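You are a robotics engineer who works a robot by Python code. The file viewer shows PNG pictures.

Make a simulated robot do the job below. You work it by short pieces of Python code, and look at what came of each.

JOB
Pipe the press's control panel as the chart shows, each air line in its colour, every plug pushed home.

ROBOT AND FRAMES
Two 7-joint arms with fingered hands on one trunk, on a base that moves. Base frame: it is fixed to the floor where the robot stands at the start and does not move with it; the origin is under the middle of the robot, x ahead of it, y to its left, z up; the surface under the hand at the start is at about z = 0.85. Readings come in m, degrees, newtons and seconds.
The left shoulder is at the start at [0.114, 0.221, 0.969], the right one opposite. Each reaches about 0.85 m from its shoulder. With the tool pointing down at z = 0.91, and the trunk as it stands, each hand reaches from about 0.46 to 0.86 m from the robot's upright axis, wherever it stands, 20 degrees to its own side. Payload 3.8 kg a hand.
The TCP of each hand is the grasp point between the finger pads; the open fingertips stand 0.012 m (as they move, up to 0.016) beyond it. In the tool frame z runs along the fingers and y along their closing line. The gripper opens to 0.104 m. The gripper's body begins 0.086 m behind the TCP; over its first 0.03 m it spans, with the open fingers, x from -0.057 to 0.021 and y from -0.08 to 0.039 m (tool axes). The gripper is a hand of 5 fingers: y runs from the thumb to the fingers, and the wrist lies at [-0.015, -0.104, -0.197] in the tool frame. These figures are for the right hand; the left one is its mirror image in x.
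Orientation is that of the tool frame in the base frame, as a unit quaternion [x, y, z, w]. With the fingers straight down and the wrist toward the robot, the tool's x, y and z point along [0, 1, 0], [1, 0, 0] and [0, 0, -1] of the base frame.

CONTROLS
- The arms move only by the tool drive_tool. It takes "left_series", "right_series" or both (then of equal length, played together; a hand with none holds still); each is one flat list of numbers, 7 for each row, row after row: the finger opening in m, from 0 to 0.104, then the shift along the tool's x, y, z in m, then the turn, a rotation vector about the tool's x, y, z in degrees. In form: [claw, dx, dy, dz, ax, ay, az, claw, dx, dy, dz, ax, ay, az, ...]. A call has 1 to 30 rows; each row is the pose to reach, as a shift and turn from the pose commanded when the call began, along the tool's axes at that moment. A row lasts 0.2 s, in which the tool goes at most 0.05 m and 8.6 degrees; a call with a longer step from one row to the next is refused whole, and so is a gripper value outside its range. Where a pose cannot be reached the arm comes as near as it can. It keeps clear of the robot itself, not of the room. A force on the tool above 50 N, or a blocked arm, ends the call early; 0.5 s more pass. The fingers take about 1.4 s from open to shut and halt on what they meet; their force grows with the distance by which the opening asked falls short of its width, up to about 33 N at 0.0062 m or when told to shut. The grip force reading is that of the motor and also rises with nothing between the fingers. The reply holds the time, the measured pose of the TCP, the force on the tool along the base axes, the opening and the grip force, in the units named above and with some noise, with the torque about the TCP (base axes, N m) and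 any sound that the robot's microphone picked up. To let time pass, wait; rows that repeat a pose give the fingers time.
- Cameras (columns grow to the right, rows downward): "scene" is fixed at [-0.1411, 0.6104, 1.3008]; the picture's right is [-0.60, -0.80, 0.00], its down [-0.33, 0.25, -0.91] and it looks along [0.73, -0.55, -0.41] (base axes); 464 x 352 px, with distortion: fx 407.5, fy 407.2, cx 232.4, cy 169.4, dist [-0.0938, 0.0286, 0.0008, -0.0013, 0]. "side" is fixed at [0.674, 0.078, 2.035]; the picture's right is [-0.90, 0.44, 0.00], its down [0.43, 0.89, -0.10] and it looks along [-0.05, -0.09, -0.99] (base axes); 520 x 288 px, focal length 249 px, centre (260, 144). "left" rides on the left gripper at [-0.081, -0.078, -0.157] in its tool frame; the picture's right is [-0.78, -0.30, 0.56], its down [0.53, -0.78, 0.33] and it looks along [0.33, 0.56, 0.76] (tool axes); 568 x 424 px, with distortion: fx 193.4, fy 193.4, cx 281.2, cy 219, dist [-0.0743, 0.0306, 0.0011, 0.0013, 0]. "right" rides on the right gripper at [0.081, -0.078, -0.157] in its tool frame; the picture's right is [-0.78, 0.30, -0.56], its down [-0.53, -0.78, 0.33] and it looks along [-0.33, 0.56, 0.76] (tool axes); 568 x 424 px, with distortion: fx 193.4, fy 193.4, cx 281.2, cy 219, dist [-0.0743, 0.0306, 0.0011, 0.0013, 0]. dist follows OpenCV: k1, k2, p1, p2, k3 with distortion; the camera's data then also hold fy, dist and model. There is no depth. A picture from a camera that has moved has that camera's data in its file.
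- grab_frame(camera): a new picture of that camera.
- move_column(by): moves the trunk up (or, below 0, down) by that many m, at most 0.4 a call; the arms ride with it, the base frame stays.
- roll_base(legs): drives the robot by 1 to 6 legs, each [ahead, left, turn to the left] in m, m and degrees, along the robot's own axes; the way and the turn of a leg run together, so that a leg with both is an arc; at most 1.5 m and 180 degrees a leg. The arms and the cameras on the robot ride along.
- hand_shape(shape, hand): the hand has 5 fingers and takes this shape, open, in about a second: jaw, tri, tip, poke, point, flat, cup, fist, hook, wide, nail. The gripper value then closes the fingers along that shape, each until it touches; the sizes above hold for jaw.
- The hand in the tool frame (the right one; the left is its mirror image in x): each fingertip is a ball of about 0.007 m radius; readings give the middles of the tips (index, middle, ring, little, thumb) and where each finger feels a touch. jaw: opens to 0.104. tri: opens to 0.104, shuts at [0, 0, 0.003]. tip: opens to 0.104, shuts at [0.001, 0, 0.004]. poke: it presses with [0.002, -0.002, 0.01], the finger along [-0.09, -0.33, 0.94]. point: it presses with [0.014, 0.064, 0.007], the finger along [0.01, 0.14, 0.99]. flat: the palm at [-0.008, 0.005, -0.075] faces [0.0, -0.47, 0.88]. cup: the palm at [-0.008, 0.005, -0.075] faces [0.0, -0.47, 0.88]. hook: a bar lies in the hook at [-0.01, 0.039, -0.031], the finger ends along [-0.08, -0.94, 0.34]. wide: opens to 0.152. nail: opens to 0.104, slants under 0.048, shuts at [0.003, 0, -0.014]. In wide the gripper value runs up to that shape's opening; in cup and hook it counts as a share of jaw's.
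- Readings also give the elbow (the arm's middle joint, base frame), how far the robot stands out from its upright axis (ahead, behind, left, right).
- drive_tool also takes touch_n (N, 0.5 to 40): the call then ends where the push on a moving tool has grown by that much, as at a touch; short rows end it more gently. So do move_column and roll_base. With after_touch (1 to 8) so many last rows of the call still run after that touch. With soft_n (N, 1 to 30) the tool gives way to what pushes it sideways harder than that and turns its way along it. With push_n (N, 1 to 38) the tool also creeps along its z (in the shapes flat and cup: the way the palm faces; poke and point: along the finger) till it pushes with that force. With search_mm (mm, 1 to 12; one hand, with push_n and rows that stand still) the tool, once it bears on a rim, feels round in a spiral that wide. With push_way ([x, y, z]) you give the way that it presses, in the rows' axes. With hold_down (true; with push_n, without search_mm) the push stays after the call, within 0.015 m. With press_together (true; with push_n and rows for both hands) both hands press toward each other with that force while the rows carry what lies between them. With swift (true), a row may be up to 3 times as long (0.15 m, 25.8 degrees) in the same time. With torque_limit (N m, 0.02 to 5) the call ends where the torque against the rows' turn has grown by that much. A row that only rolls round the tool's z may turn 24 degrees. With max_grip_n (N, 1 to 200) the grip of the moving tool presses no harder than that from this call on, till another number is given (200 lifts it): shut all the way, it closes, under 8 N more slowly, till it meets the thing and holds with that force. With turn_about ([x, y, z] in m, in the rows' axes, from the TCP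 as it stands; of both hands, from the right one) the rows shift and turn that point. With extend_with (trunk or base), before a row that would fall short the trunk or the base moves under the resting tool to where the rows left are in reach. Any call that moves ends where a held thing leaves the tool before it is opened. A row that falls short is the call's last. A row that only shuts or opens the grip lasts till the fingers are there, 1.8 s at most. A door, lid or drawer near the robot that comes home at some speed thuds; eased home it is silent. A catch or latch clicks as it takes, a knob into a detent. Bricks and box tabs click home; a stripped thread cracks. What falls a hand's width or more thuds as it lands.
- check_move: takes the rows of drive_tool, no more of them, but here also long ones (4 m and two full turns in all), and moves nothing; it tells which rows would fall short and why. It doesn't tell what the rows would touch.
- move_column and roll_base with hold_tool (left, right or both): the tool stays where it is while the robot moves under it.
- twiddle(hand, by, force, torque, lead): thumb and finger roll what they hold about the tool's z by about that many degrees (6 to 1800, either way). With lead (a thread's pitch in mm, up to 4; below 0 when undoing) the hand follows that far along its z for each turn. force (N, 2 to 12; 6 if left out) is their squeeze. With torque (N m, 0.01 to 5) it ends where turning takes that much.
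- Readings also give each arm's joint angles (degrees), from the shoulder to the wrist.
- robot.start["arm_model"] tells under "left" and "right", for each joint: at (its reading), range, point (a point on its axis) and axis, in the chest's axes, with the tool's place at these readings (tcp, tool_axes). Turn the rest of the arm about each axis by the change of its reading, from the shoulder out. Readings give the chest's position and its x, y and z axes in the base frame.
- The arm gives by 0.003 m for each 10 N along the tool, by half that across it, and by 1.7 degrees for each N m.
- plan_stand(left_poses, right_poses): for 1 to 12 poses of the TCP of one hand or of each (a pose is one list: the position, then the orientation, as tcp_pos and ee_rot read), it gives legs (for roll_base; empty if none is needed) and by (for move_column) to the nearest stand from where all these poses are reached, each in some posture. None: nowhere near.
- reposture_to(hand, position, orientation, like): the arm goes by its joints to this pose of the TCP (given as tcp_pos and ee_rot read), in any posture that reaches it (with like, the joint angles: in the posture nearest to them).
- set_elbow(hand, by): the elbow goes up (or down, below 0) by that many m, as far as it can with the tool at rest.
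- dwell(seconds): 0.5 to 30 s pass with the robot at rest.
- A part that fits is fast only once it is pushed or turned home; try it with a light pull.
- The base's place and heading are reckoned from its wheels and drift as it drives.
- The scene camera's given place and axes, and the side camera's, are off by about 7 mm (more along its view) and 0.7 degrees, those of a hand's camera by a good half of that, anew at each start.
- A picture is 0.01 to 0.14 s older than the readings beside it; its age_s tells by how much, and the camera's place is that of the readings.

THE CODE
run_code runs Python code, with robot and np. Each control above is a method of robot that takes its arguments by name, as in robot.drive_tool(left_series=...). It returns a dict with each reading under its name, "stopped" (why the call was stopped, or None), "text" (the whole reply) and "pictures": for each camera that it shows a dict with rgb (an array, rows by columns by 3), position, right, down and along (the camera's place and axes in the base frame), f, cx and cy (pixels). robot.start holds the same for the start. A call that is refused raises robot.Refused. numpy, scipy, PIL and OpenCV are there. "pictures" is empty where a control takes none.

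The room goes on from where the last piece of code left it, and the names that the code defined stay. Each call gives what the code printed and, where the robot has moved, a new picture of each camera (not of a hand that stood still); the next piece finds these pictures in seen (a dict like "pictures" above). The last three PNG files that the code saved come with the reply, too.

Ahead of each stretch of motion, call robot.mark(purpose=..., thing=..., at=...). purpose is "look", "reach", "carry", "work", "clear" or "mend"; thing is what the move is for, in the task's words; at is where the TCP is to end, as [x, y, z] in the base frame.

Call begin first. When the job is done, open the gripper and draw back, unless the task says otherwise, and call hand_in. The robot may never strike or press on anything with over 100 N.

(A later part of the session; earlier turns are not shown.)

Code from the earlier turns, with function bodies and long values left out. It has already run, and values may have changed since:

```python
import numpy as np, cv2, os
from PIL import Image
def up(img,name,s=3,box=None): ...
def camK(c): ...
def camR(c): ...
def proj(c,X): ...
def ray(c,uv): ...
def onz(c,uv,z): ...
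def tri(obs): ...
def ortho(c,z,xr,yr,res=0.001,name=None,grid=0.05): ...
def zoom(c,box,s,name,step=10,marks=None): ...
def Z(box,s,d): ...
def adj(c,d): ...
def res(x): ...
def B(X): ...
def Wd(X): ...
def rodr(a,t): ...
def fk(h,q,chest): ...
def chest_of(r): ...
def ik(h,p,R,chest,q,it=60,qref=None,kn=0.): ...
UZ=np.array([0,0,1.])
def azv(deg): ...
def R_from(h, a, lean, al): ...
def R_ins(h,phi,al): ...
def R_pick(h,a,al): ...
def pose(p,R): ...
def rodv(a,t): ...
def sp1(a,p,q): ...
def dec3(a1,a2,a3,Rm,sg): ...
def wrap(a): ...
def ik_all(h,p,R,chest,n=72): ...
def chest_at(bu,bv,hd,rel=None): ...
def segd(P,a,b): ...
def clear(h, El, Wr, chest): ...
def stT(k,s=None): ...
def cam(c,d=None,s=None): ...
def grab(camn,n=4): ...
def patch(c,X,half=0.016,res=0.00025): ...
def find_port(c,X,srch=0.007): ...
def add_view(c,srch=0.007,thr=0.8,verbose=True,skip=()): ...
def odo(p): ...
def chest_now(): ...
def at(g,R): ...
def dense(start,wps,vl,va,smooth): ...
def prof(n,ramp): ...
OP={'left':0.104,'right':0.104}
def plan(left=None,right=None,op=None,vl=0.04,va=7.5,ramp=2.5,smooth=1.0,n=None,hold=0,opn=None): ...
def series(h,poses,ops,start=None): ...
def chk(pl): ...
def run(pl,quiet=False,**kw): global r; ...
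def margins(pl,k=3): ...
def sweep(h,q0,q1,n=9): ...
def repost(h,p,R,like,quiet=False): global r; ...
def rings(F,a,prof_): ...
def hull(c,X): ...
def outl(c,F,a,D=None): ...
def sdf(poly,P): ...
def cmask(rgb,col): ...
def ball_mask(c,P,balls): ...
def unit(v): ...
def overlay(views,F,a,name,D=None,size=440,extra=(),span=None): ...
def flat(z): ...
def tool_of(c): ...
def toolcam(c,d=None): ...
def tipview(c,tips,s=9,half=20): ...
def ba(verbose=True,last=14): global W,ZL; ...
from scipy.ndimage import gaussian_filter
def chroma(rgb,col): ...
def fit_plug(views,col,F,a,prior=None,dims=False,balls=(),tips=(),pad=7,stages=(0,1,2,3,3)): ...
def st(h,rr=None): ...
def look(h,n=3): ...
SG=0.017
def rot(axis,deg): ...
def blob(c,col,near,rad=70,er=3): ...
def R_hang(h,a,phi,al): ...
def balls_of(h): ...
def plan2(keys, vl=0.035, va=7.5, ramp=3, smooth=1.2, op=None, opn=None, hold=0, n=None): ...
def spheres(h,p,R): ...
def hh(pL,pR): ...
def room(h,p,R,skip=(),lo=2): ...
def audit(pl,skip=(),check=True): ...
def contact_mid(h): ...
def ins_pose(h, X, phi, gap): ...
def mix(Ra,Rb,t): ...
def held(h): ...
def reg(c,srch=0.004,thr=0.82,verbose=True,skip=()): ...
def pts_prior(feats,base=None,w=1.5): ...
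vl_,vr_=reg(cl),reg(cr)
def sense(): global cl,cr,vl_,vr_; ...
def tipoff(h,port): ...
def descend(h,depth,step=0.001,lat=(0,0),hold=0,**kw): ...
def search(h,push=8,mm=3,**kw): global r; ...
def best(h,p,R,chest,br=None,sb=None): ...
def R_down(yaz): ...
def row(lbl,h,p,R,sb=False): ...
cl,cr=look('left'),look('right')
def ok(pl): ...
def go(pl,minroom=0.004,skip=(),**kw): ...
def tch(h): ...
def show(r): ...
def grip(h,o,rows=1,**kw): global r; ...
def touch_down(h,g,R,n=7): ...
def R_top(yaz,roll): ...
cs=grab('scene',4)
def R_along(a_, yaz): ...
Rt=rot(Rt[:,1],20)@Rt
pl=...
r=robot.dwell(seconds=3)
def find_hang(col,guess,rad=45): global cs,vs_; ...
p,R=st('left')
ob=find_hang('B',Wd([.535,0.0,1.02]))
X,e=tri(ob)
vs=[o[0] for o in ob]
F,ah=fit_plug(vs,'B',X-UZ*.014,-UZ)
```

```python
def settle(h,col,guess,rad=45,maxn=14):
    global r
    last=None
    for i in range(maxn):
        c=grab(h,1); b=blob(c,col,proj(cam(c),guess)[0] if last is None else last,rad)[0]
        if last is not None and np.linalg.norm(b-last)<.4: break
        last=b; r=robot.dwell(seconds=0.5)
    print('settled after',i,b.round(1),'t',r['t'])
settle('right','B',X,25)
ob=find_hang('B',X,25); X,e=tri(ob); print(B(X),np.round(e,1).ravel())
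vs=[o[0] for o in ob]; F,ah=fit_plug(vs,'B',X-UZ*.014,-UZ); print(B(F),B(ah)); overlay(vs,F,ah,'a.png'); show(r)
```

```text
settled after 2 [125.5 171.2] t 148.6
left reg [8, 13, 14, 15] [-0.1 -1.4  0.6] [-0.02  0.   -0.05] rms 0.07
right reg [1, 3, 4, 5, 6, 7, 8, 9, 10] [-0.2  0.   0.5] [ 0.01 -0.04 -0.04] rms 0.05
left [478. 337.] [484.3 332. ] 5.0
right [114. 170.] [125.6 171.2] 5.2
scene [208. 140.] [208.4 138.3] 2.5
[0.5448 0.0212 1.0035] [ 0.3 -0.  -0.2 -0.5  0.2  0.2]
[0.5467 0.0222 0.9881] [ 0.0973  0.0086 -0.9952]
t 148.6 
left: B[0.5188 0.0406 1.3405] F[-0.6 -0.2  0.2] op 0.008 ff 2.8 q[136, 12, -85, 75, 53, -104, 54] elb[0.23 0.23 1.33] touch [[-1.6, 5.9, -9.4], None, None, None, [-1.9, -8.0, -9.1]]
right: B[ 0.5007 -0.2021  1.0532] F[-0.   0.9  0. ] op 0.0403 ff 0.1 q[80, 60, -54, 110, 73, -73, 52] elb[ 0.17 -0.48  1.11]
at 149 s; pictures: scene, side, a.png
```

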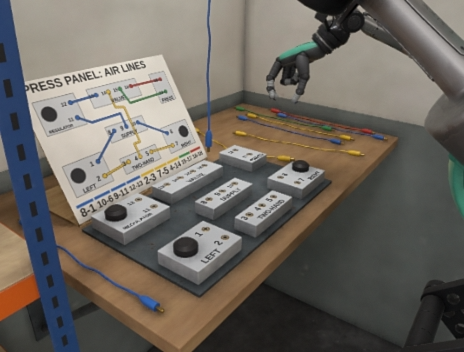

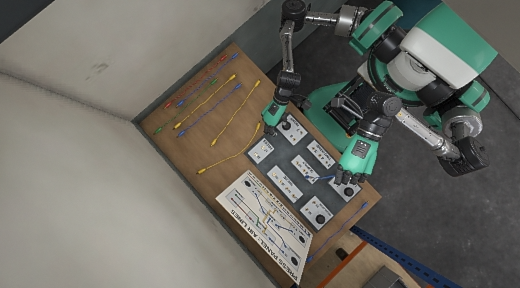

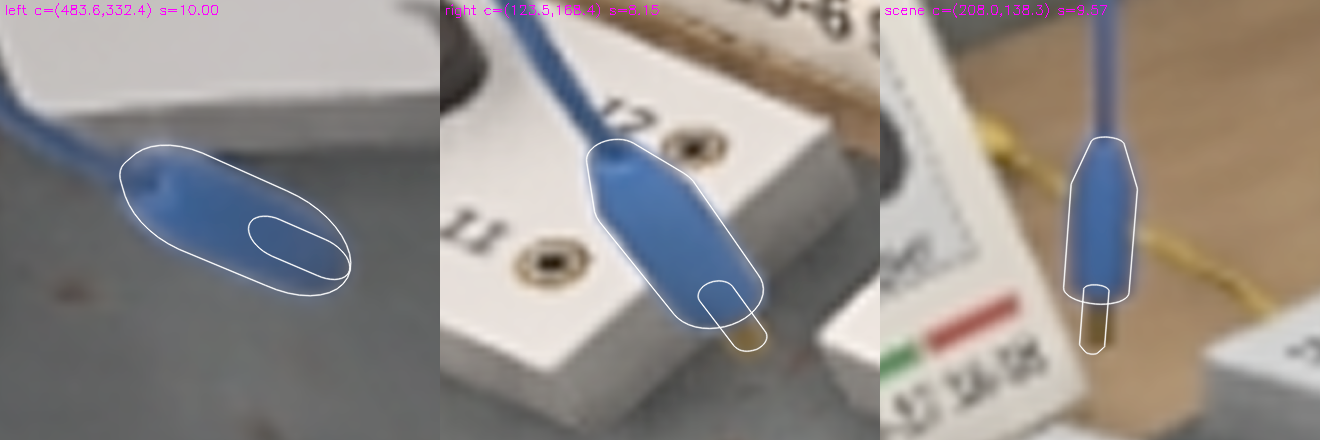

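```python
GT=np.array([0,0.001,0.0035])
def atT(g,R): return (np.array(g)-R@GT,R)
def hang_reach(h,col,F,ah,phi,al=21,via=None,op=0.03):
    Rg=R_hang(h,ah,phi,al); g=F-ah*SG
    robot.mark(purpose='reach',thing='hanging plug of the air line',at=odo(g))
    go(plan(**{h:(via or [])+[atT(g+azv(phi)*.045,Rg),atT(g,Rg)]},op={h:op},vl=0.03,ramp=3,opn=4,hold=1))
    return hang_check(h,col,F,ah,phi)
def hang_check(h,col,F,ah,phi):
    sense(); v=vl_ if h=='left' else vr_
    F2,a2=fit_plug([v],col,F,ah,balls=balls_of(h)[1:4],stages=(0,1,2,3,3),prior=lambda F_,a_:np.r_[(a_-ah)/.03,(F_[2]-F[2])/.0003]); p,R=st(h); d=F2-a2*SG-p-R@GT
    print('plug vs pinch: out %.1f y %.1f up %.1f'%(-d@azv(phi)*1e3,d@R[:,1]*1e3,d[2]*1e3),'moved',(B(F2-F)*1e3).round(1))
    overlay([vl_,vr_,cam(grab('scene',3))],F2,a2,'a.png',span=32,extra=[p+R@GT]); return F2,a2,d
ah=unit(ah*.7-UZ*.3)
F2,a2,d=hang_reach('right','B',F,ah,-90)
```

```text
t 151.3 
left: B[0.5191 0.0404 1.3411] F[-0.5 -0.6 -0.9] op 0.008 ff 3.2 q[136, 12, -86, 74, 54, -104, 55] elb[0.23 0.23 1.33] touch [[-1.1, 5.7, -9.5], None, None, None, [-1.9, -8.3, -9.2]]
right: B[0.5455 0.0222 1.0086] F[ 0.3 -0.3  0.4] op 0.0289 ff 0.0 q[83, 25, -67, 94, 48, -72, 72] elb[ 0.27 -0.34  1.09]
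right miss [1.2 1.4 0.4] 0.23
left no ports
right reg [1, 2, 3, 4, 5, 6, 8, 9, 10, 11, 12, 13, 15] [-0.1 -0.4 -0.2] [-0.   -0.04 -0.05] rms 0.06
plug vs pinch: out -4.2 y 0.8 up -1.1 moved [ 1.4 -3.7 -0. ]
at 151 s; pictures: scene, right, side, a.png
```

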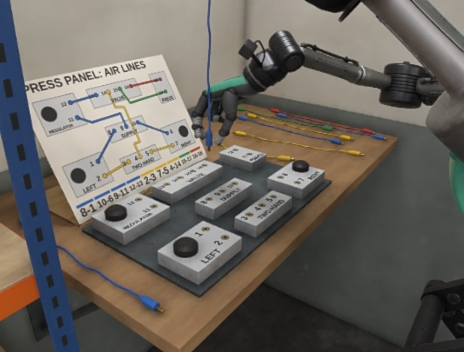

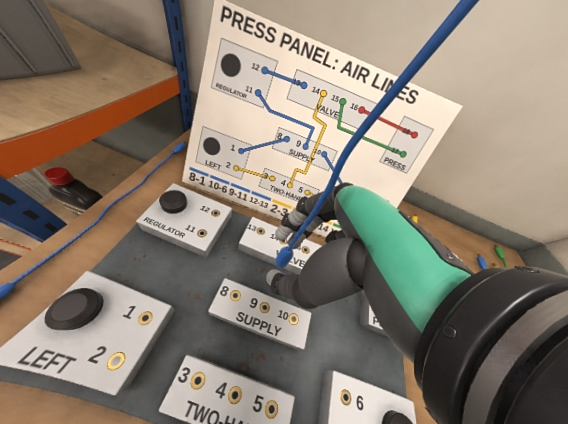

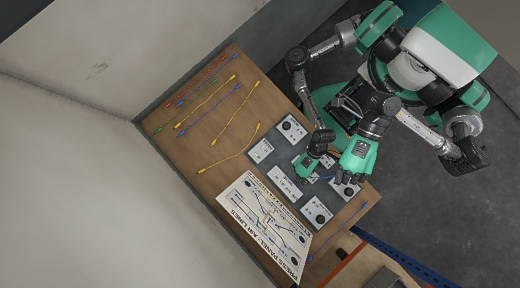

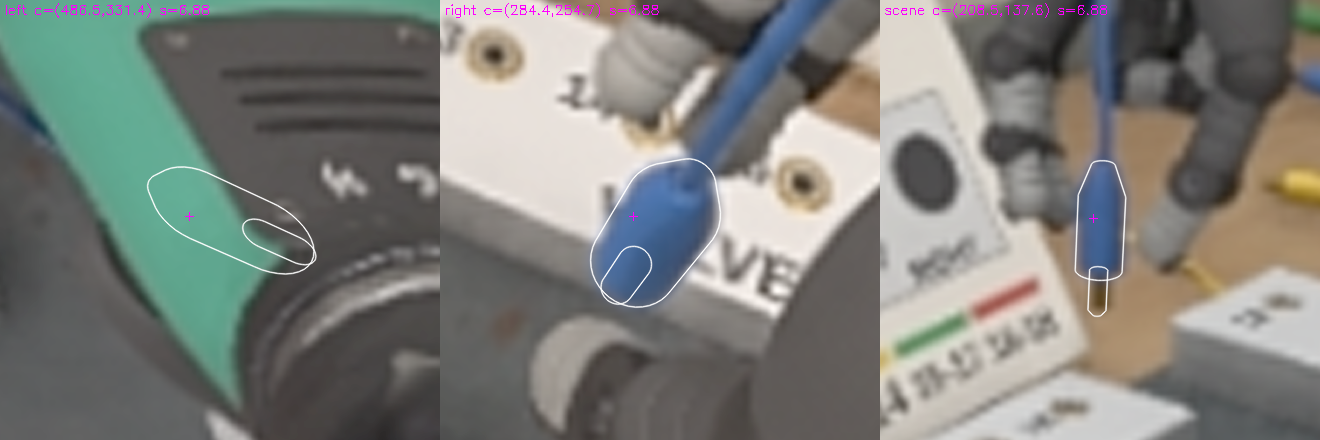

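```python
def close_on(h,d,force=6,rows=5):
    global r
    p,R=st(h); t=R.T@d
    if np.linalg.norm(d)>.0015: r=robot.drive_tool(**{h+'_series':[OP[h],*map(float,t*.6),0,0,0,OP[h],*map(float,t),0,0,0]})
    grip(h,0.0,rows=rows,max_grip_n=force)
F2,a2,d=hang_check('right','B',F2,a2,-90)
close_on('right',d)
r=robot.dwell(seconds=0.6); show(r); print(r['right_fingertips'])
sense(); overlay([vr_,cam(grab('scene',4))],F2,a2,'a.png',span=30,size=600);
```

```text
left no ports
right reg [1, 2, 3, 4, 5, 6, 8, 9, 10, 11, 12, 13, 15] [-0.1 -0.4 -0.2] [-0.   -0.04 -0.05] rms 0.06
plug vs pinch: out -4.2 y 0.7 up -1.1 moved [ 0.1 -0.1 -0. ]
t 154.1 
left: B[0.5185 0.0403 1.342 ] F[-0.3  0.6 -0.4] op 0.008 ff 2.9 q[136, 12, -86, 74, 54, -104, 55] elb[0.23 0.23 1.33] touch [[-1.1, 6.0, -8.4], None, None, None, [-2.1, -8.1, -9.2]]
right: B[0.5446 0.0166 1.0103] F[-0.2  0.3 -0.5] op 0.0066 ff 5.9 q[83, 25, -67, 94, 48, -72, 71] elb[ 0.27 -0.34  1.09] touch [[5.6, 8.0, 2.8], [-4.4, 6.9, 8.6], None, None, [1.4, -5.2, 4.3]]
tips [[9.1, 12.0, 3.7], [-9.2, 10.1, 4.0], [-0.3, -9.7, 3.2]]
t 154.7 
left: B[0.5185 0.0403 1.342 ] F[-0.2 -1.3 -0.4] op 0.008 ff 3.1 q[136, 12, -86, 74, 54, -104, 55] elb[0.23 0.23 1.33] touch [[-1.5, 5.9, -8.1], None, None, None, [-2.0, -8.1, -9.3]]
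right: B[0.5446 0.0166 1.0103] F[ 0.8  0.3 -0.6] op 0.0066 ff 5.5 q[83, 25, -67, 94, 48, -72, 71] elb[ 0.27 -0.34  1.09] touch [[6.2, 8.1, 2.6], [-4.7, 6.7, 9.1], None, None, [1.5, -4.1, 4.1]]
[[0.0091, 0.012, 0.0037], [-0.0092, 0.0101, 0.004], [-0.025, -0.0051, -0.0651], [-0.0365, -0.0063, -0.0696], [-0.0003, -0.0097, 0.0032]]
left no ports
right reg [1, 2, 3, 4, 5, 6, 8, 9, 10, 11, 12, 13] [-0.2  0.   1.7] [ 0.02 -0.09 -0.1 ] rms 0.06
at 155 s; pictures: scene, right, side, a.png
```

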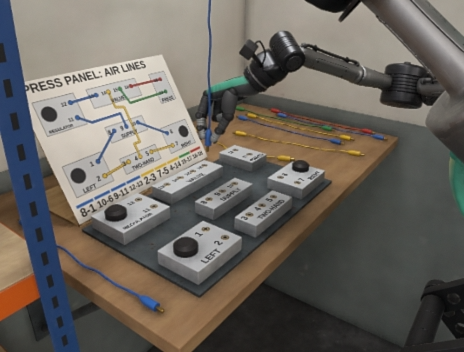

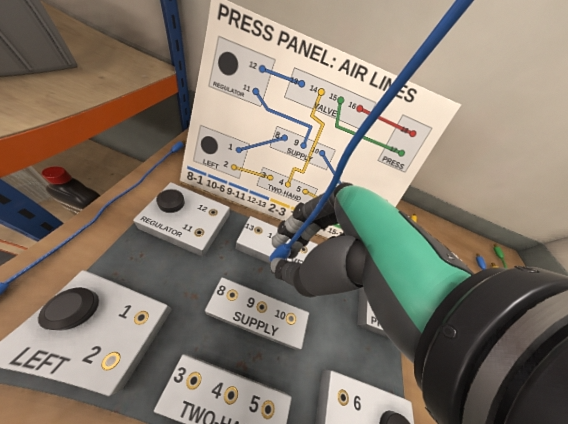

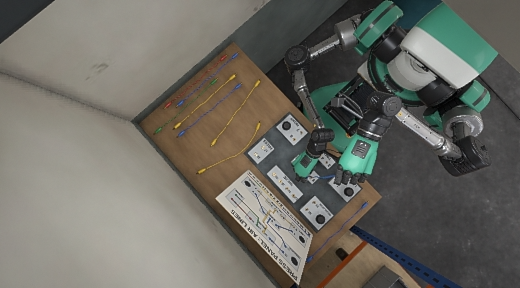

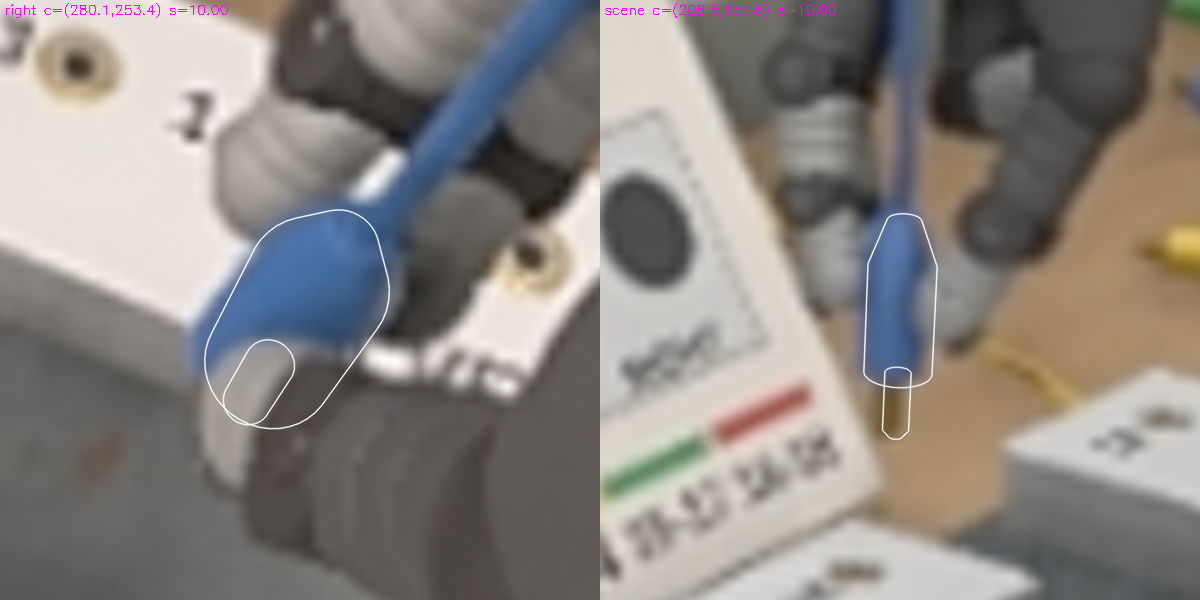

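```python
pL,RL=st('left'); pR,RR=st('right')
RLe=R_ins('left',95,50); eR=(Wd([0.545,-0.01,1.09]),R_ins('right',-90,25))
robot.mark(purpose='carry',thing='blue air line, second plug to hang free',at=odo(Wd([0.545,0.17,1.07])))
keys=[{'left':(Wd([0.53,0.15,1.25]),mix(RL,RLe,.4)),'right':(Wd([0.545,0.0,1.05]),mix(RR,eR[1],.5))},{'left':(Wd([0.545,0.17,1.07]),RLe),'right':eR}]
pl=plan2(keys,vl=0.03); go(pl)
sense(); up(cr['rgb'],'a.png',2)
```

```text
t 158.0 
left: B[0.5462 0.169  1.0688] F[-0.3 -0.1  0. ] op 0.0078 ff 2.8 q[84, 67, -67, 99, 98, -42, 49] elb[0.14 0.46 1.13] touch [[-1.2, 5.2, -9.0], None, None, None, [-0.3, -8.2, -9.2]]
right: B[ 0.5447 -0.0108  1.0874] F[-0.4 -0.1 -0.7] op 0.0077 ff 6.4 q[88, 27, -59, 92, 59, -78, 66] elb[ 0.27 -0.35  1.12] touch [[6.9, 8.3, 2.5], [-3.7, 7.5, 7.5], None, None, [2.2, -5.2, 2.7]]
left miss [ 1.2 -1.  -1.2] 0.3
right miss [-0.3 -0.8 -2.6] 0.4
left reg [1, 2, 3, 4, 5, 7, 8, 9, 10] [ 0.1 -1.3 -0.5] [ 0.04 -0.07 -0.09] rms 0.09
right reg [1, 2, 3, 4, 5, 6, 7, 8, 9, 10] [-0.1  0.1  0.5] [ 0.01 -0.03 -0.02] rms 0.06
at 158 s; pictures: scene, right, left, side, a.png
```

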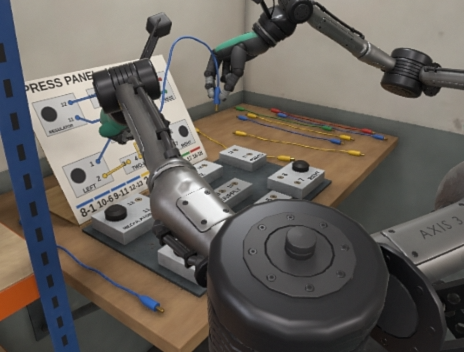

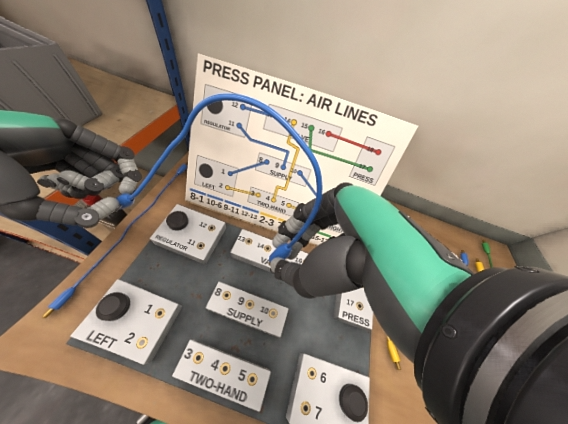

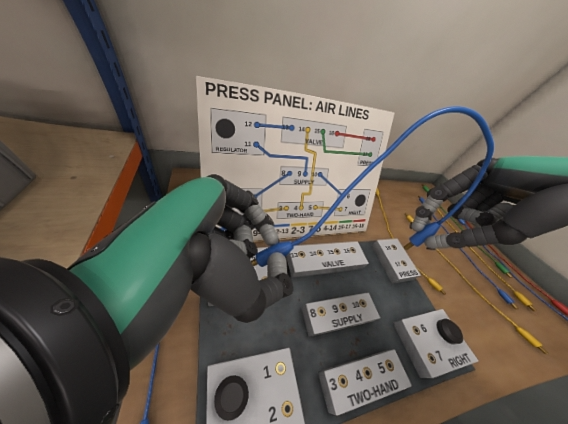

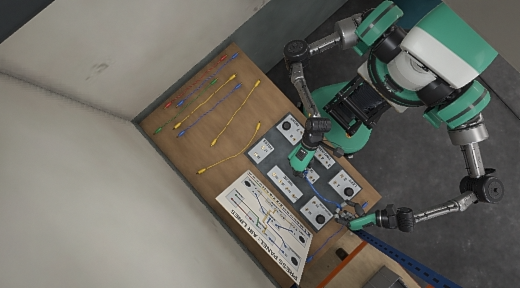

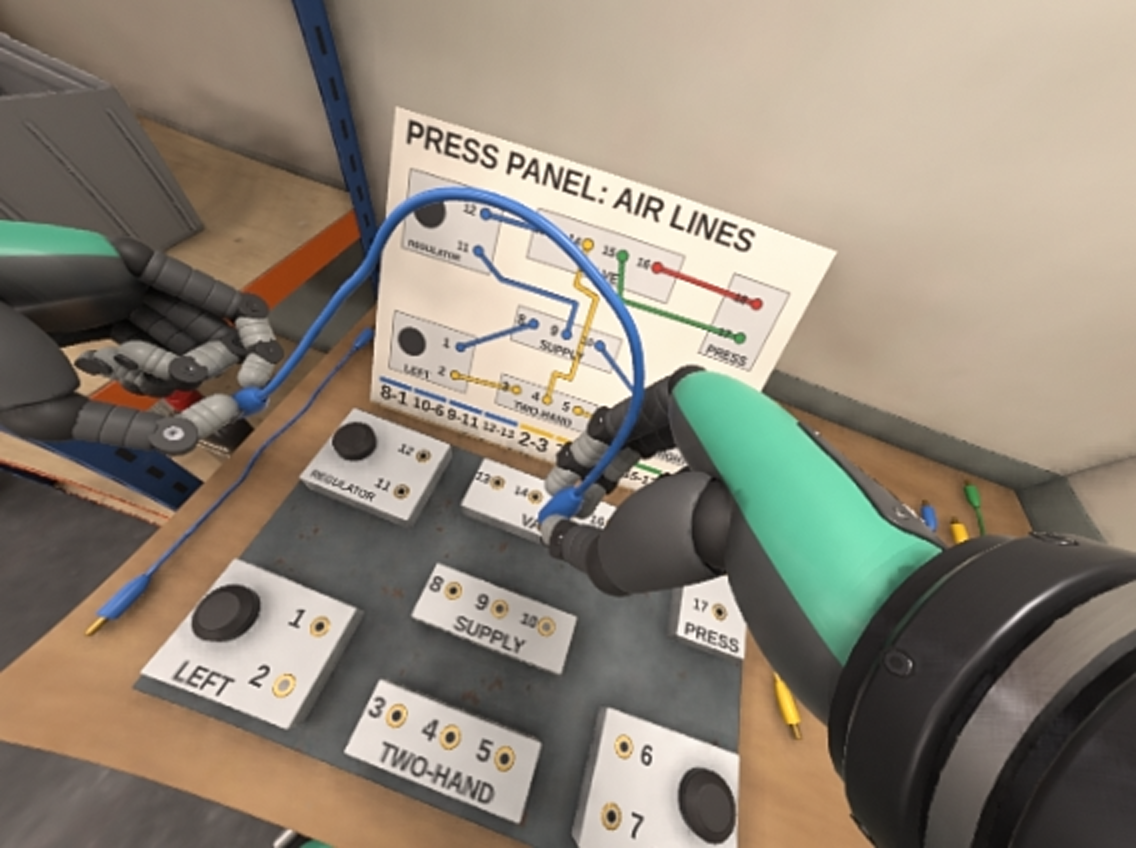

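```python
r=robot.hand_shape(shape='tri',hand='left'); OP['left']=.104
r=robot.dwell(seconds=2); show(r)
sense(); Image.fromarray(np.hstack([cl['rgb'],cr['rgb']])).save('a.png')
```

```text
t 161.1 
left: B[0.5454 0.1678 1.0684] F[-0.7 -0.1  0.1] op 0.1016 ff 0.0 q[84, 67, -67, 99, 98, -42, 49] elb[0.14 0.46 1.13]
right: B[ 0.5446 -0.0105  1.0887] F[0.3 1.  0.7] op 0.0067 ff 5.5 q[88, 27, -59, 92, 59, -78, 66] elb[ 0.27 -0.35  1.12] touch [[6.3, 7.7, 3.5], [-4.1, 6.5, 7.8], None, None, [1.7, -5.4, 4.6]]
left reg [1, 2, 3, 4, 5, 7, 8, 9] [ 0.1 -1.4 -0.6] [ 0.03 -0.1  -0.08] rms 0.1
right reg [1, 2, 3, 4, 5, 6, 7, 8, 9, 10] [-0.1  0.1  0.5] [ 0.   -0.02 -0.01] rms 0.06
at 161 s; pictures: scene, left, side, a.png
```

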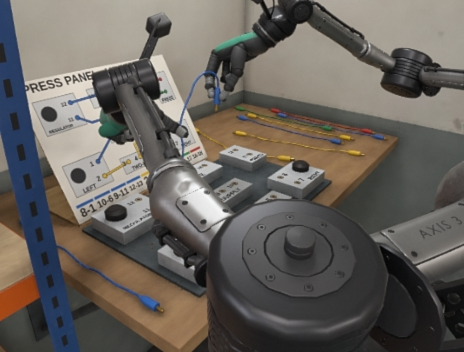

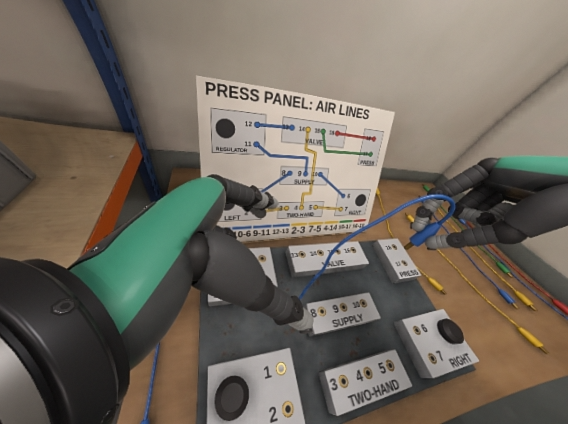

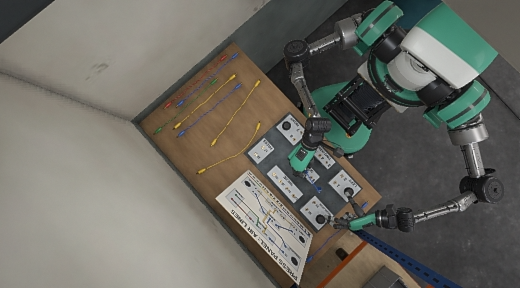

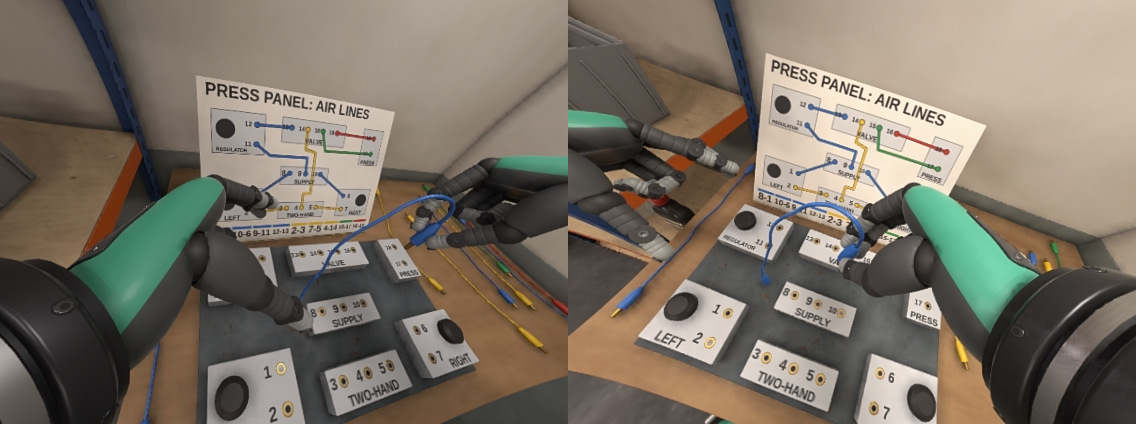

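```python
vs_=cam(grab('scene',4))
X,e=tri([(vr_,(196,280)),(vs_,(182,131))]); print(B(X),e)
settle('right','B',X,15); sense(); vs_=cam(grab('scene',4))
X,e=tri([(vr_,blob(vr_,'B',proj(vr_,X)[0],15)[0]),(vs_,blob(vs_,'B',proj(vs_,X)[0],8)[0])]); print(B(X),e)
F,ah=fit_plug([vr_,vs_],'B',X-UZ*.014,-UZ); print(B(F),B(ah)); overlay([vl_,vr_,vs_],F,ah,'a.png');
```

```text
[0.5235 0.0857 1.0348] [array([ -3.896 , -21.8547]), array([13.3553,  3.9456])]
settled after 3 [197.  279.4] t 162.7
left reg [1, 2, 3, 4, 5, 7, 8, 9, 10] [ 0.1 -1.4 -0.5] [ 0.03 -0.1  -0.08] rms 0.1
right reg [1, 2, 3, 4, 5, 6, 7, 8, 9, 10] [-0.1  0.1  0.5] [ 0.   -0.02 -0.01] rms 0.05
code33:6: RuntimeWarning: invalid value encountered in divide
  return np.array([(xx*w).sum(),(yy*w).sum()])/w.sum(),dt.max()
[nan nan nan] [array([nan, nan]), array([nan, nan])]
code26:13: RuntimeWarning: invalid value encountered in cast
  x0,y0=np.maximum(np.floor(b.min(0)-pd-3),0).astype(int); x1,y1=np.minimum(np.ceil(b.max(0)+pd+3),[Wi,H]).astype(int)
Traceback (most recent call last):
  File "code67", line 6, in <module>
    F,ah=fit_plug([vr_,vs_],'B',X-UZ*.014,-UZ); print(B(F),B(ah)); overlay([vl_,vr_,vs_],F,ah,'a.png');
         ~~~~~~~~^^^^^^^^^^^^^^^^^^^^^^^^^^^^^
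  File "code26", line 43, in fit_plug
    s=least_squares(res,np.zeros(9 if dm else 5),jac=lambda x:np.array([(res(x+d)-res(x-d))/.1 for d in np.eye(len(x))*.05]).T,max_nfev=20,method='lm')
ValueError: Method 'lm' doesn't work when the number of residuals is less than the number of variables.
at 163 s; pictures: scene, side
```

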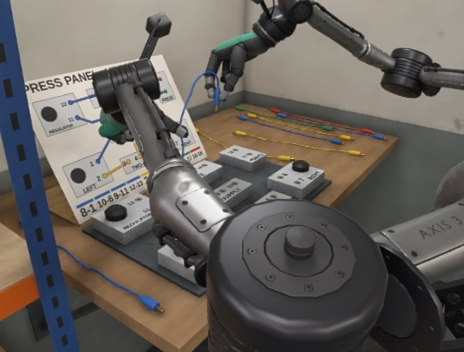

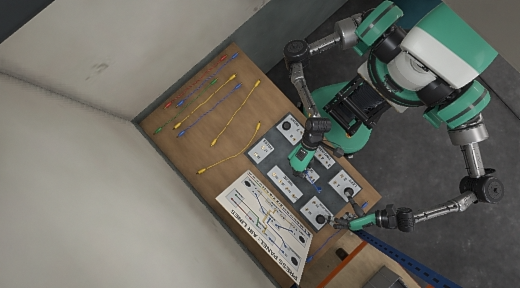

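```python
vd=cam(grab('side',4))
X,e=tri([(vr_,(197,279.4)),(vd,blob(vd,'B',(319,188),5)[0])]); print(B(X),e,proj(vl_,X))
Rg=R_ins('left',95,21)
go(plan(left=[atT(X+azv(95)*.075+UZ*.01,Rg)],op={'left':0.034},vl=0.03,opn=6))
ob=find_hang('B',X,25); X,e=tri(ob[:2]); print(B(X),np.round(e,1).ravel())
F,ah=fit_plug([vl_,vr_],'B',X-UZ*.014,-UZ); print(B(F),B(ah)); overlay([vl_,vr_,vs_],F,ah,'a.png');
```

```text
[0.5304 0.1166 0.8708] [array([1.1054, 0.0869]), array([0.4088, 0.2065])] [[283.9254 314.0704]]
left room {'blocks': 13, 'knob': 15}
t 164.9 
left: B[0.5219 0.1916 0.8862] F[-0.6 -0.3  1.1] op 0.0326 ff 0.0 q[80, 65, -83, 104, 64, -44, 59] elb[0.14 0.45 1.11] touch [None, [9.1, 43.1, -3.5], None, None, None]
right: B[ 0.5426 -0.0093  1.0902] F[-0.2 -0.4  0.4] op 0.0067 ff 5.9 q[89, 27, -60, 92, 60, -78, 67] elb[ 0.27 -0.35  1.12] touch [[5.4, 8.3, 3.6], [-4.0, 7.1, 7.1], None, None, [1.0, -5.0, 4.0]]
left miss [-0.9 -0.9  2.1] 0.57
left reg [1, 2, 3, 8, 9, 10, 11, 12, 14, 15, 16] [-1.1 -0.1  1.6] [-0.05 -0.07 -0.04] rms 0.13
right reg [1, 2, 3, 4, 5, 6, 7, 8, 9, 10] [-0.4 -0.6  0.6] [ 0.01 -0.08 -0.11] rms 0.08
left [353. 228.] [358.8 221.8] 8.3
right [198. 279.] [197.5 279. ] 4.0
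scene [185. 217.] [nan nan] 0.0
[0.5279 0.1136 0.886 ] [ 0.2  0.2 -0.  -0.1]
[0.5278 0.1135 0.8722] [-0.036  -0.0103 -0.9993]
at 165 s; pictures: scene, left, side, a.png
```

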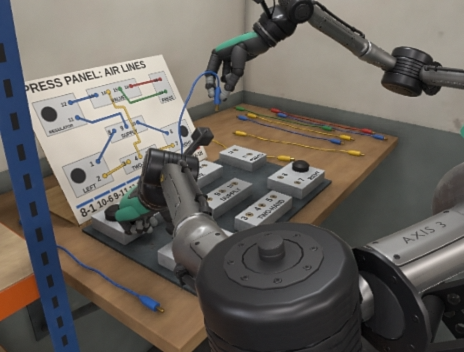

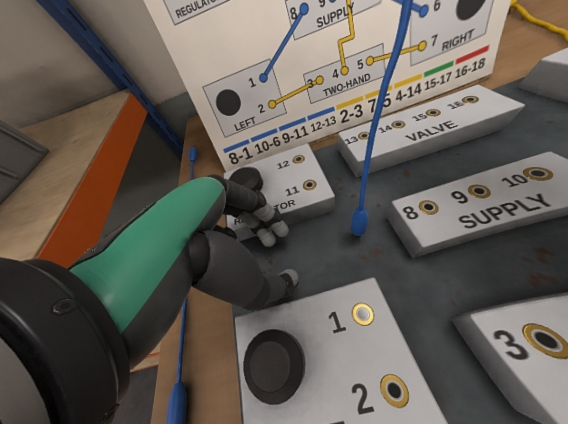

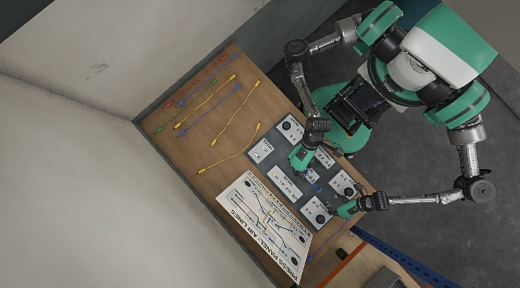

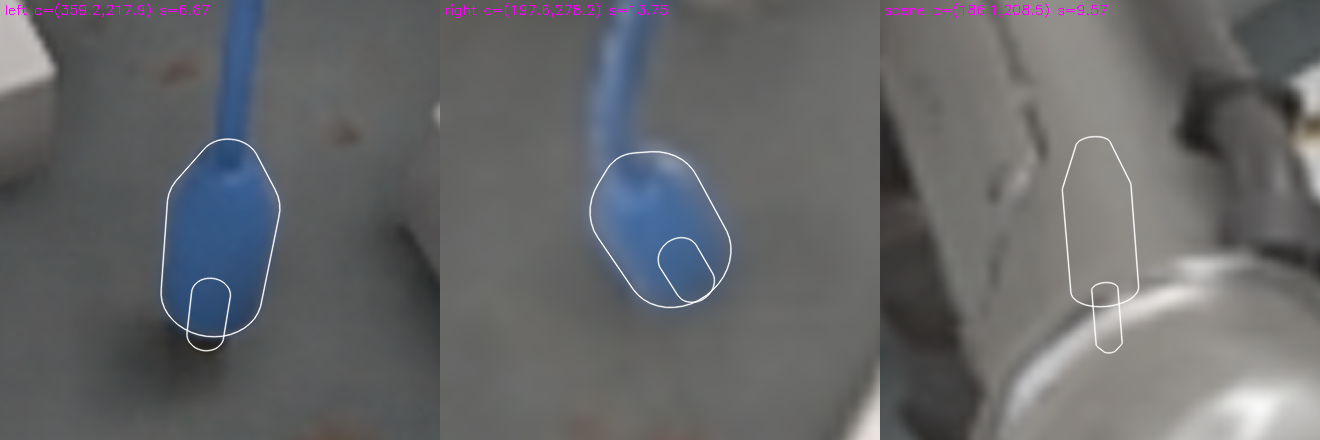

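```python
pL,RL=st('left'); pR,RR=st('right')
run(plan2([{'left':(pL+UZ*.025+Wd([-.002,-.005,0]),RL),'right':(pR+UZ*.025,RR)},{'left':(pL+UZ*.055+Wd([.004,-.025,0]),RL),'right':(pR+UZ*.05,RR)}],vl=0.01,op={'left':0.03}))
X=X+UZ*.05; settle('left','B',X,25)
ob=find_hang('B',X,25); X,e=tri(ob[:2]); print(B(X),np.round(e,1).ravel())
F,ah=fit_plug([vl_,vr_],'B',X-UZ*.014,-UZ); print(B(F),B(ah)); overlay([vl_,vr_],F,ah,'b.png')
ah=unit(ah*.7-UZ*.3)
F2,a2,d=hang_reach('left','B',F,ah,95)
```

```text
t 167.4 
left: B[0.5261 0.1674 0.9393] F[0.1 0.3 0.5] op 0.0298 ff 0.1 q[85, 62, -80, 105, 66, -52, 60] elb[0.16 0.45 1.12]
right: B[ 0.5444 -0.0106  1.1399] F[-0.2  0.5  0.3] op 0.0078 ff 5.7 q[94, 25, -57, 88, 63, -82, 65] elb[ 0.28 -0.34  1.15] touch [[6.0, 7.9, 3.0], [-4.0, 6.9, 6.9], None, None, [0.3, -4.1, 3.0]]
left miss [ 0.2  0.  -1.8] 0.0
right miss [ 0.7 -0.2  0.4] 0.0
settled after 2 [364.4 227.6] t 169.0
left reg [1, 2, 3, 4, 8, 9, 10, 11, 12, 13, 14, 16, 18] [-0.8 -0.3 -0.4] [-0.01 -0.04 -0.04] rms 0.06
right reg [1, 2, 3, 4, 5, 6, 7, 8, 9, 10] [-1.4 -0.4  0.7] [-0.02 -0.04 -0.06] rms 0.05
left [335. 237.] [nan nan] 0.0
right [197. 279.] [222. 282.] 0.2
scene [185. 187.] [nan nan] 0.0
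[nan nan nan] [nan nan nan nan]
Traceback (most recent call last):
  File "code69", line 6, in <module>
    F,ah=fit_plug([vl_,vr_],'B',X-UZ*.014,-UZ); print(B(F),B(ah)); overlay([vl_,vr_],F,ah,'b.png')
         ~~~~~~~~^^^^^^^^^^^^^^^^^^^^^^^^^^^^^
  File "code26", line 43, in fit_plug
    s=least_squares(res,np.zeros(9 if dm else 5),jac=lambda x:np.array([(res(x+d)-res(x-d))/.1 for d in np.eye(len(x))*.05]).T,max_nfev=20,method='lm')
ValueError: Method 'lm' doesn't work when the number of residuals is less than the number of variables.
at 169 s; pictures: scene, right, left, side
```

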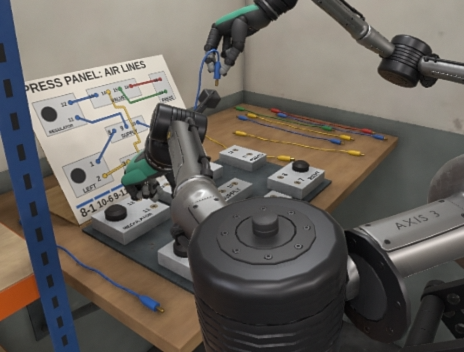

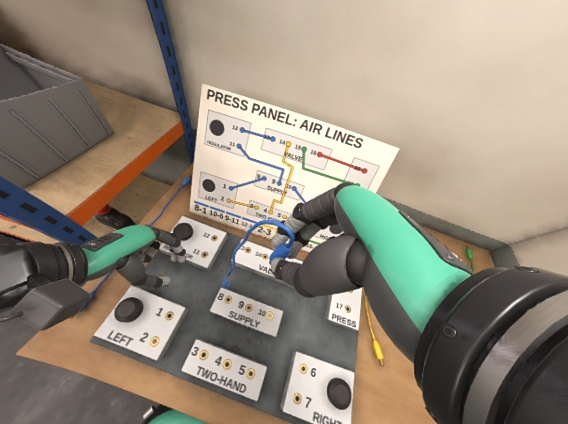

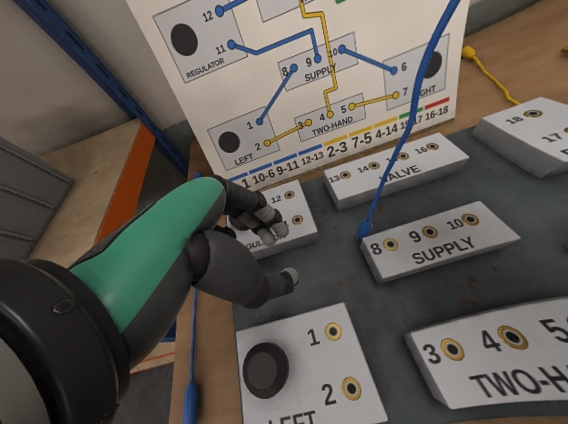

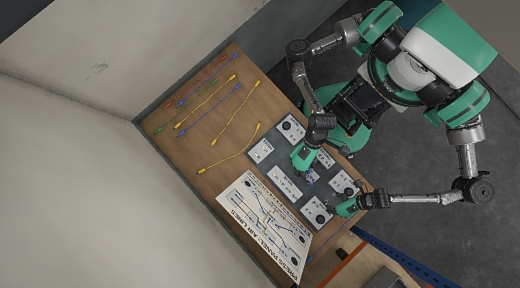

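```python
X,e=tri([(vl_,(364,230)),(vr_,(226,283))]); print(B(X),np.round(e,1).ravel())
settle('left','B',X,20); sense()
F,ah=fit_plug([vl_,vr_],'B',X-UZ*.014,-UZ); print(B(F),B(ah)); overlay([vl_,vr_],F,ah,'b.png');
```

```text
[0.5493 0.07   0.8824] [-0.7 -0.7  0.   0.5]
settled after 1 [364.3 227.5] t 169.5
left reg [1, 2, 3, 4, 8, 9, 10, 11, 12, 13, 14, 16, 18] [-0.8 -0.3 -0.5] [-0.01 -0.04 -0.04] rms 0.06
right reg [1, 2, 3, 4, 5, 6, 7, 8, 9, 10] [-1.3 -0.4  0.7] [-0.02 -0.04 -0.07] rms 0.05
[0.5489 0.0709 0.8742] [ 0.0729  0.0419 -0.9965]
at 170 s; pictures: scene, side, b.png
```

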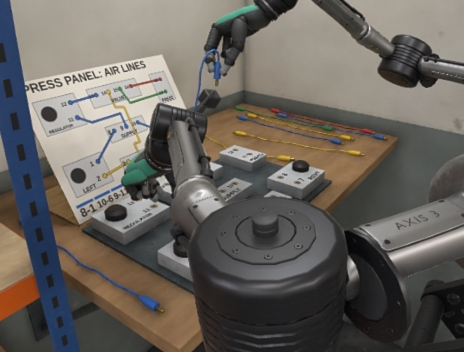

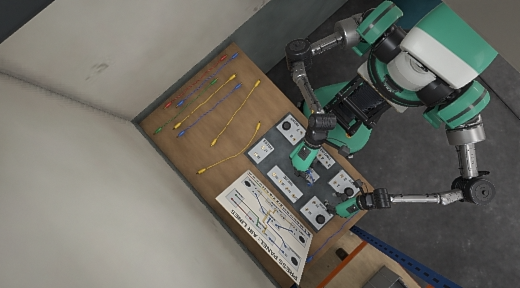

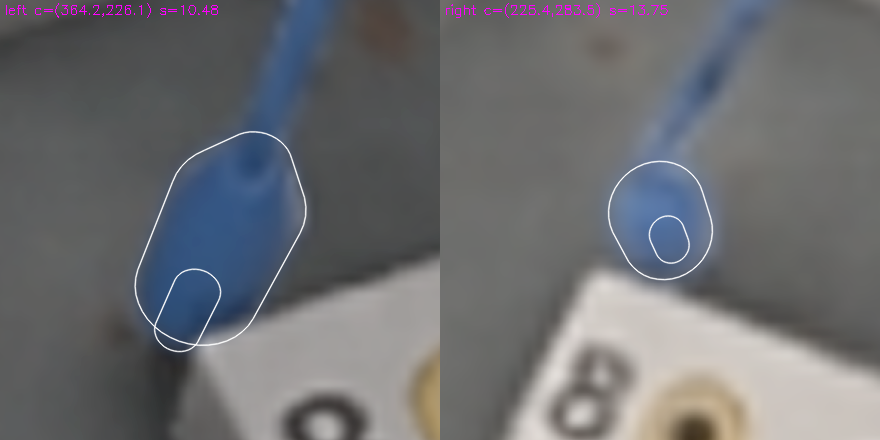

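```python
pL,RL=st('left'); pR,RR=st('right')
go(plan2([{'left':(Wd([0.54,0.135,0.975]),RL),'right':(pR+UZ*.085,RR)}],vl=0.015,ramp=4))
def hang_measure(h,col,X,rad=30):
    settle(h,col,X,rad); sense(); v=vl_ if h=='left' else vr_; o=vr_ if h=='left' else vl_
    b=blob(v,col,proj(v,X)[0],rad)[0]; d=ray(v,b)[0]; best_=None
    m=(cmask(o['rgb'],col)>.5).astype(np.uint8); dt=gaussian_filter(cv2.distanceTransform(m,cv2.DIST_L2,5),1.)
    t0=(X-v['position'])@d
    for t in t0+np.arange(-.05,.05,.001):
        u=proj(o,v['position']+d*t)[0]
        if 1<u[0]<566 and 1<u[1]<422:
            sc=dt[int(round(u[1])),int(round(u[0]))]-abs(t-t0)*15
            if best_ is None or sc>best_[0]: best_=(sc,t)
    X2=v['position']+d*best_[1]; print('blob',B(X2),'score',round(best_[0],1))
    F,a_=fit_plug([v,o],col,X2-UZ*.015,-UZ,prior=lambda F_,aa:(aa+UZ)/.2); print('face',B(F),B(a_)); overlay([v,o,cam(grab('scene',3))],F,a_,'b.png'); return F,a_
F,ah=hang_measure('left','B',F+UZ*.095+Wd([0,-.01,0]),40)
```

```text
t 171.9 
left: B[0.5406 0.1332 0.9731] F[ 0.5 -0.6 -0.1] op 0.0298 ff 0.1 q[89, 56, -79, 103, 67, -57, 63] elb[0.18 0.43 1.13]
right: B[ 0.5449 -0.0114  1.2233] F[ 0.  -0.2 -0.6] op 0.0056 ff 6.7 q[104, 20, -55, 77, 68, -88, 61] elb[ 0.28 -0.32  1.2 ] touch [[6.5, 7.6, 2.6], [-4.7, 5.7, 5.9], None, None, [1.9, -5.0, 4.0]]
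left miss [ 0.6 -1.8 -1.9] 0.16
right miss [ 1.  -0.7 -1.3] 0.19
settled after 2 [382.9 208.9] t 173.2
left reg [1, 2, 3, 4, 5, 8, 9, 10, 11, 13, 14, 16, 17, 18] [-0.8 -1.   0.4] [-0.02 -0.03 -0.01] rms 0.07
right reg [2, 3, 5, 7, 10] [-2.1  0.1 -0. ] [-0.04 -0.03 -0.03] rms 0.06
blob [0.5581 0.0237 0.961 ] score 2.4
face [0.5619 0.0197 0.9429] [ 0.0937 -0.1442 -0.9851]
at 173 s; pictures: scene, right, left, side, b.png
```

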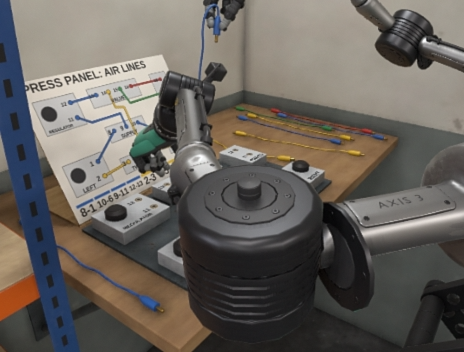

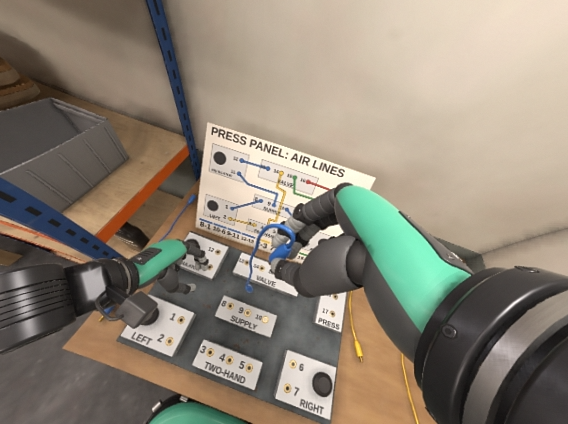

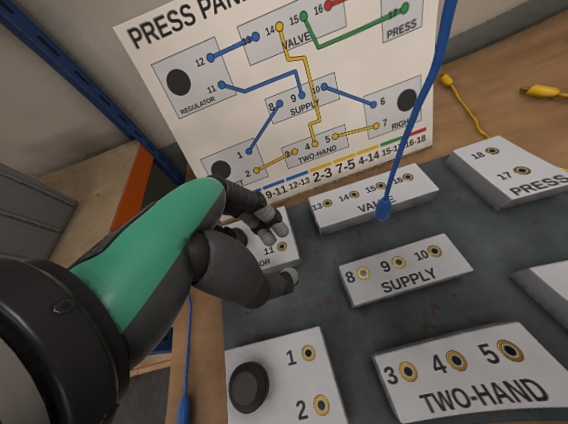

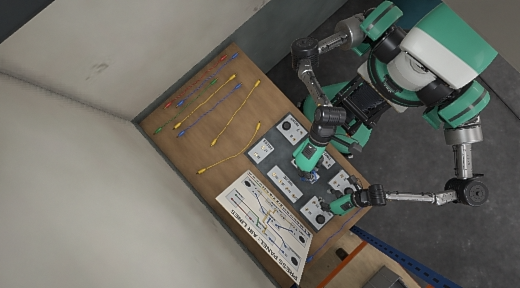

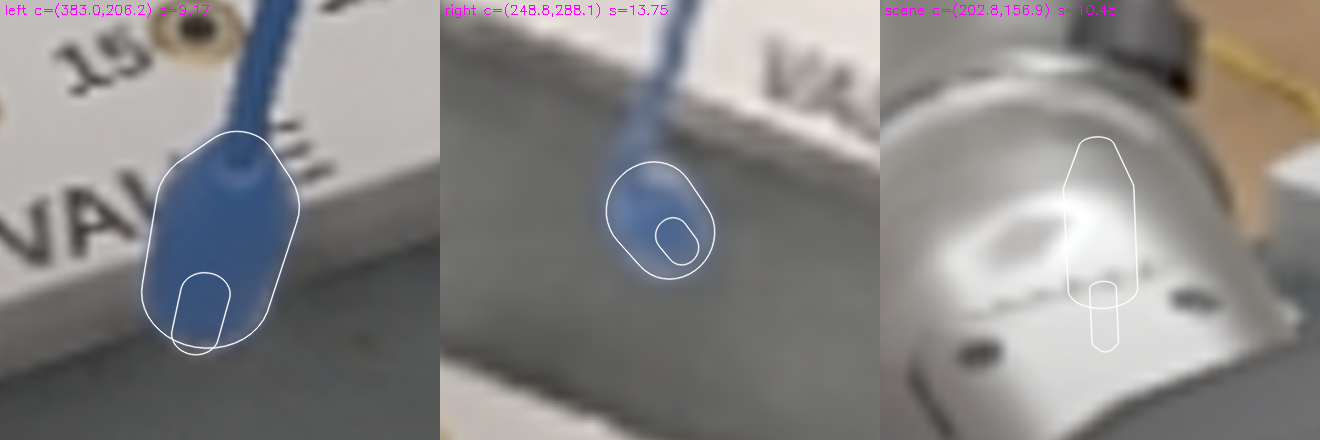

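```python
ah=unit(ah*.6-UZ*.4)
F2,a2,d=hang_reach('left','B',F,ah,95)
```

```text
t 174.9 
left: B[0.5593 0.0237 0.9659] F[-0.4 -0.2  0.3] op 0.0298 ff 0.1 q[88, 41, -80, 98, 55, -56, 78] elb[0.24 0.37 1.11]
right: B[ 0.5447 -0.011   1.2242] F[ 0.1  0.2 -0.6] op 0.0055 ff 5.8 q[104, 20, -55, 77, 68, -88, 61] elb[ 0.28 -0.32  1.2 ] touch [[6.0, 7.2, 2.7], [-4.4, 5.8, 6.5], None, None, [1.8, -5.0, 4.3]]
left miss [-0.3  1.1  2.9] 0.18
left reg [1, 6, 8, 9, 10, 15, 16, 17, 18] [ 1.  -1.8 -0.3] [ 0.02 -0.04 -0.01] rms 0.08
right reg [5, 7, 10] [-2.   0.1 -0. ] [-0.05 -0.02 -0.01] rms 0.05
plug vs pinch: out -0.9 y -0.2 up -1.2 moved [-0.6  1.3 -0. ]
at 175 s; pictures: scene, left, side, a.png
```

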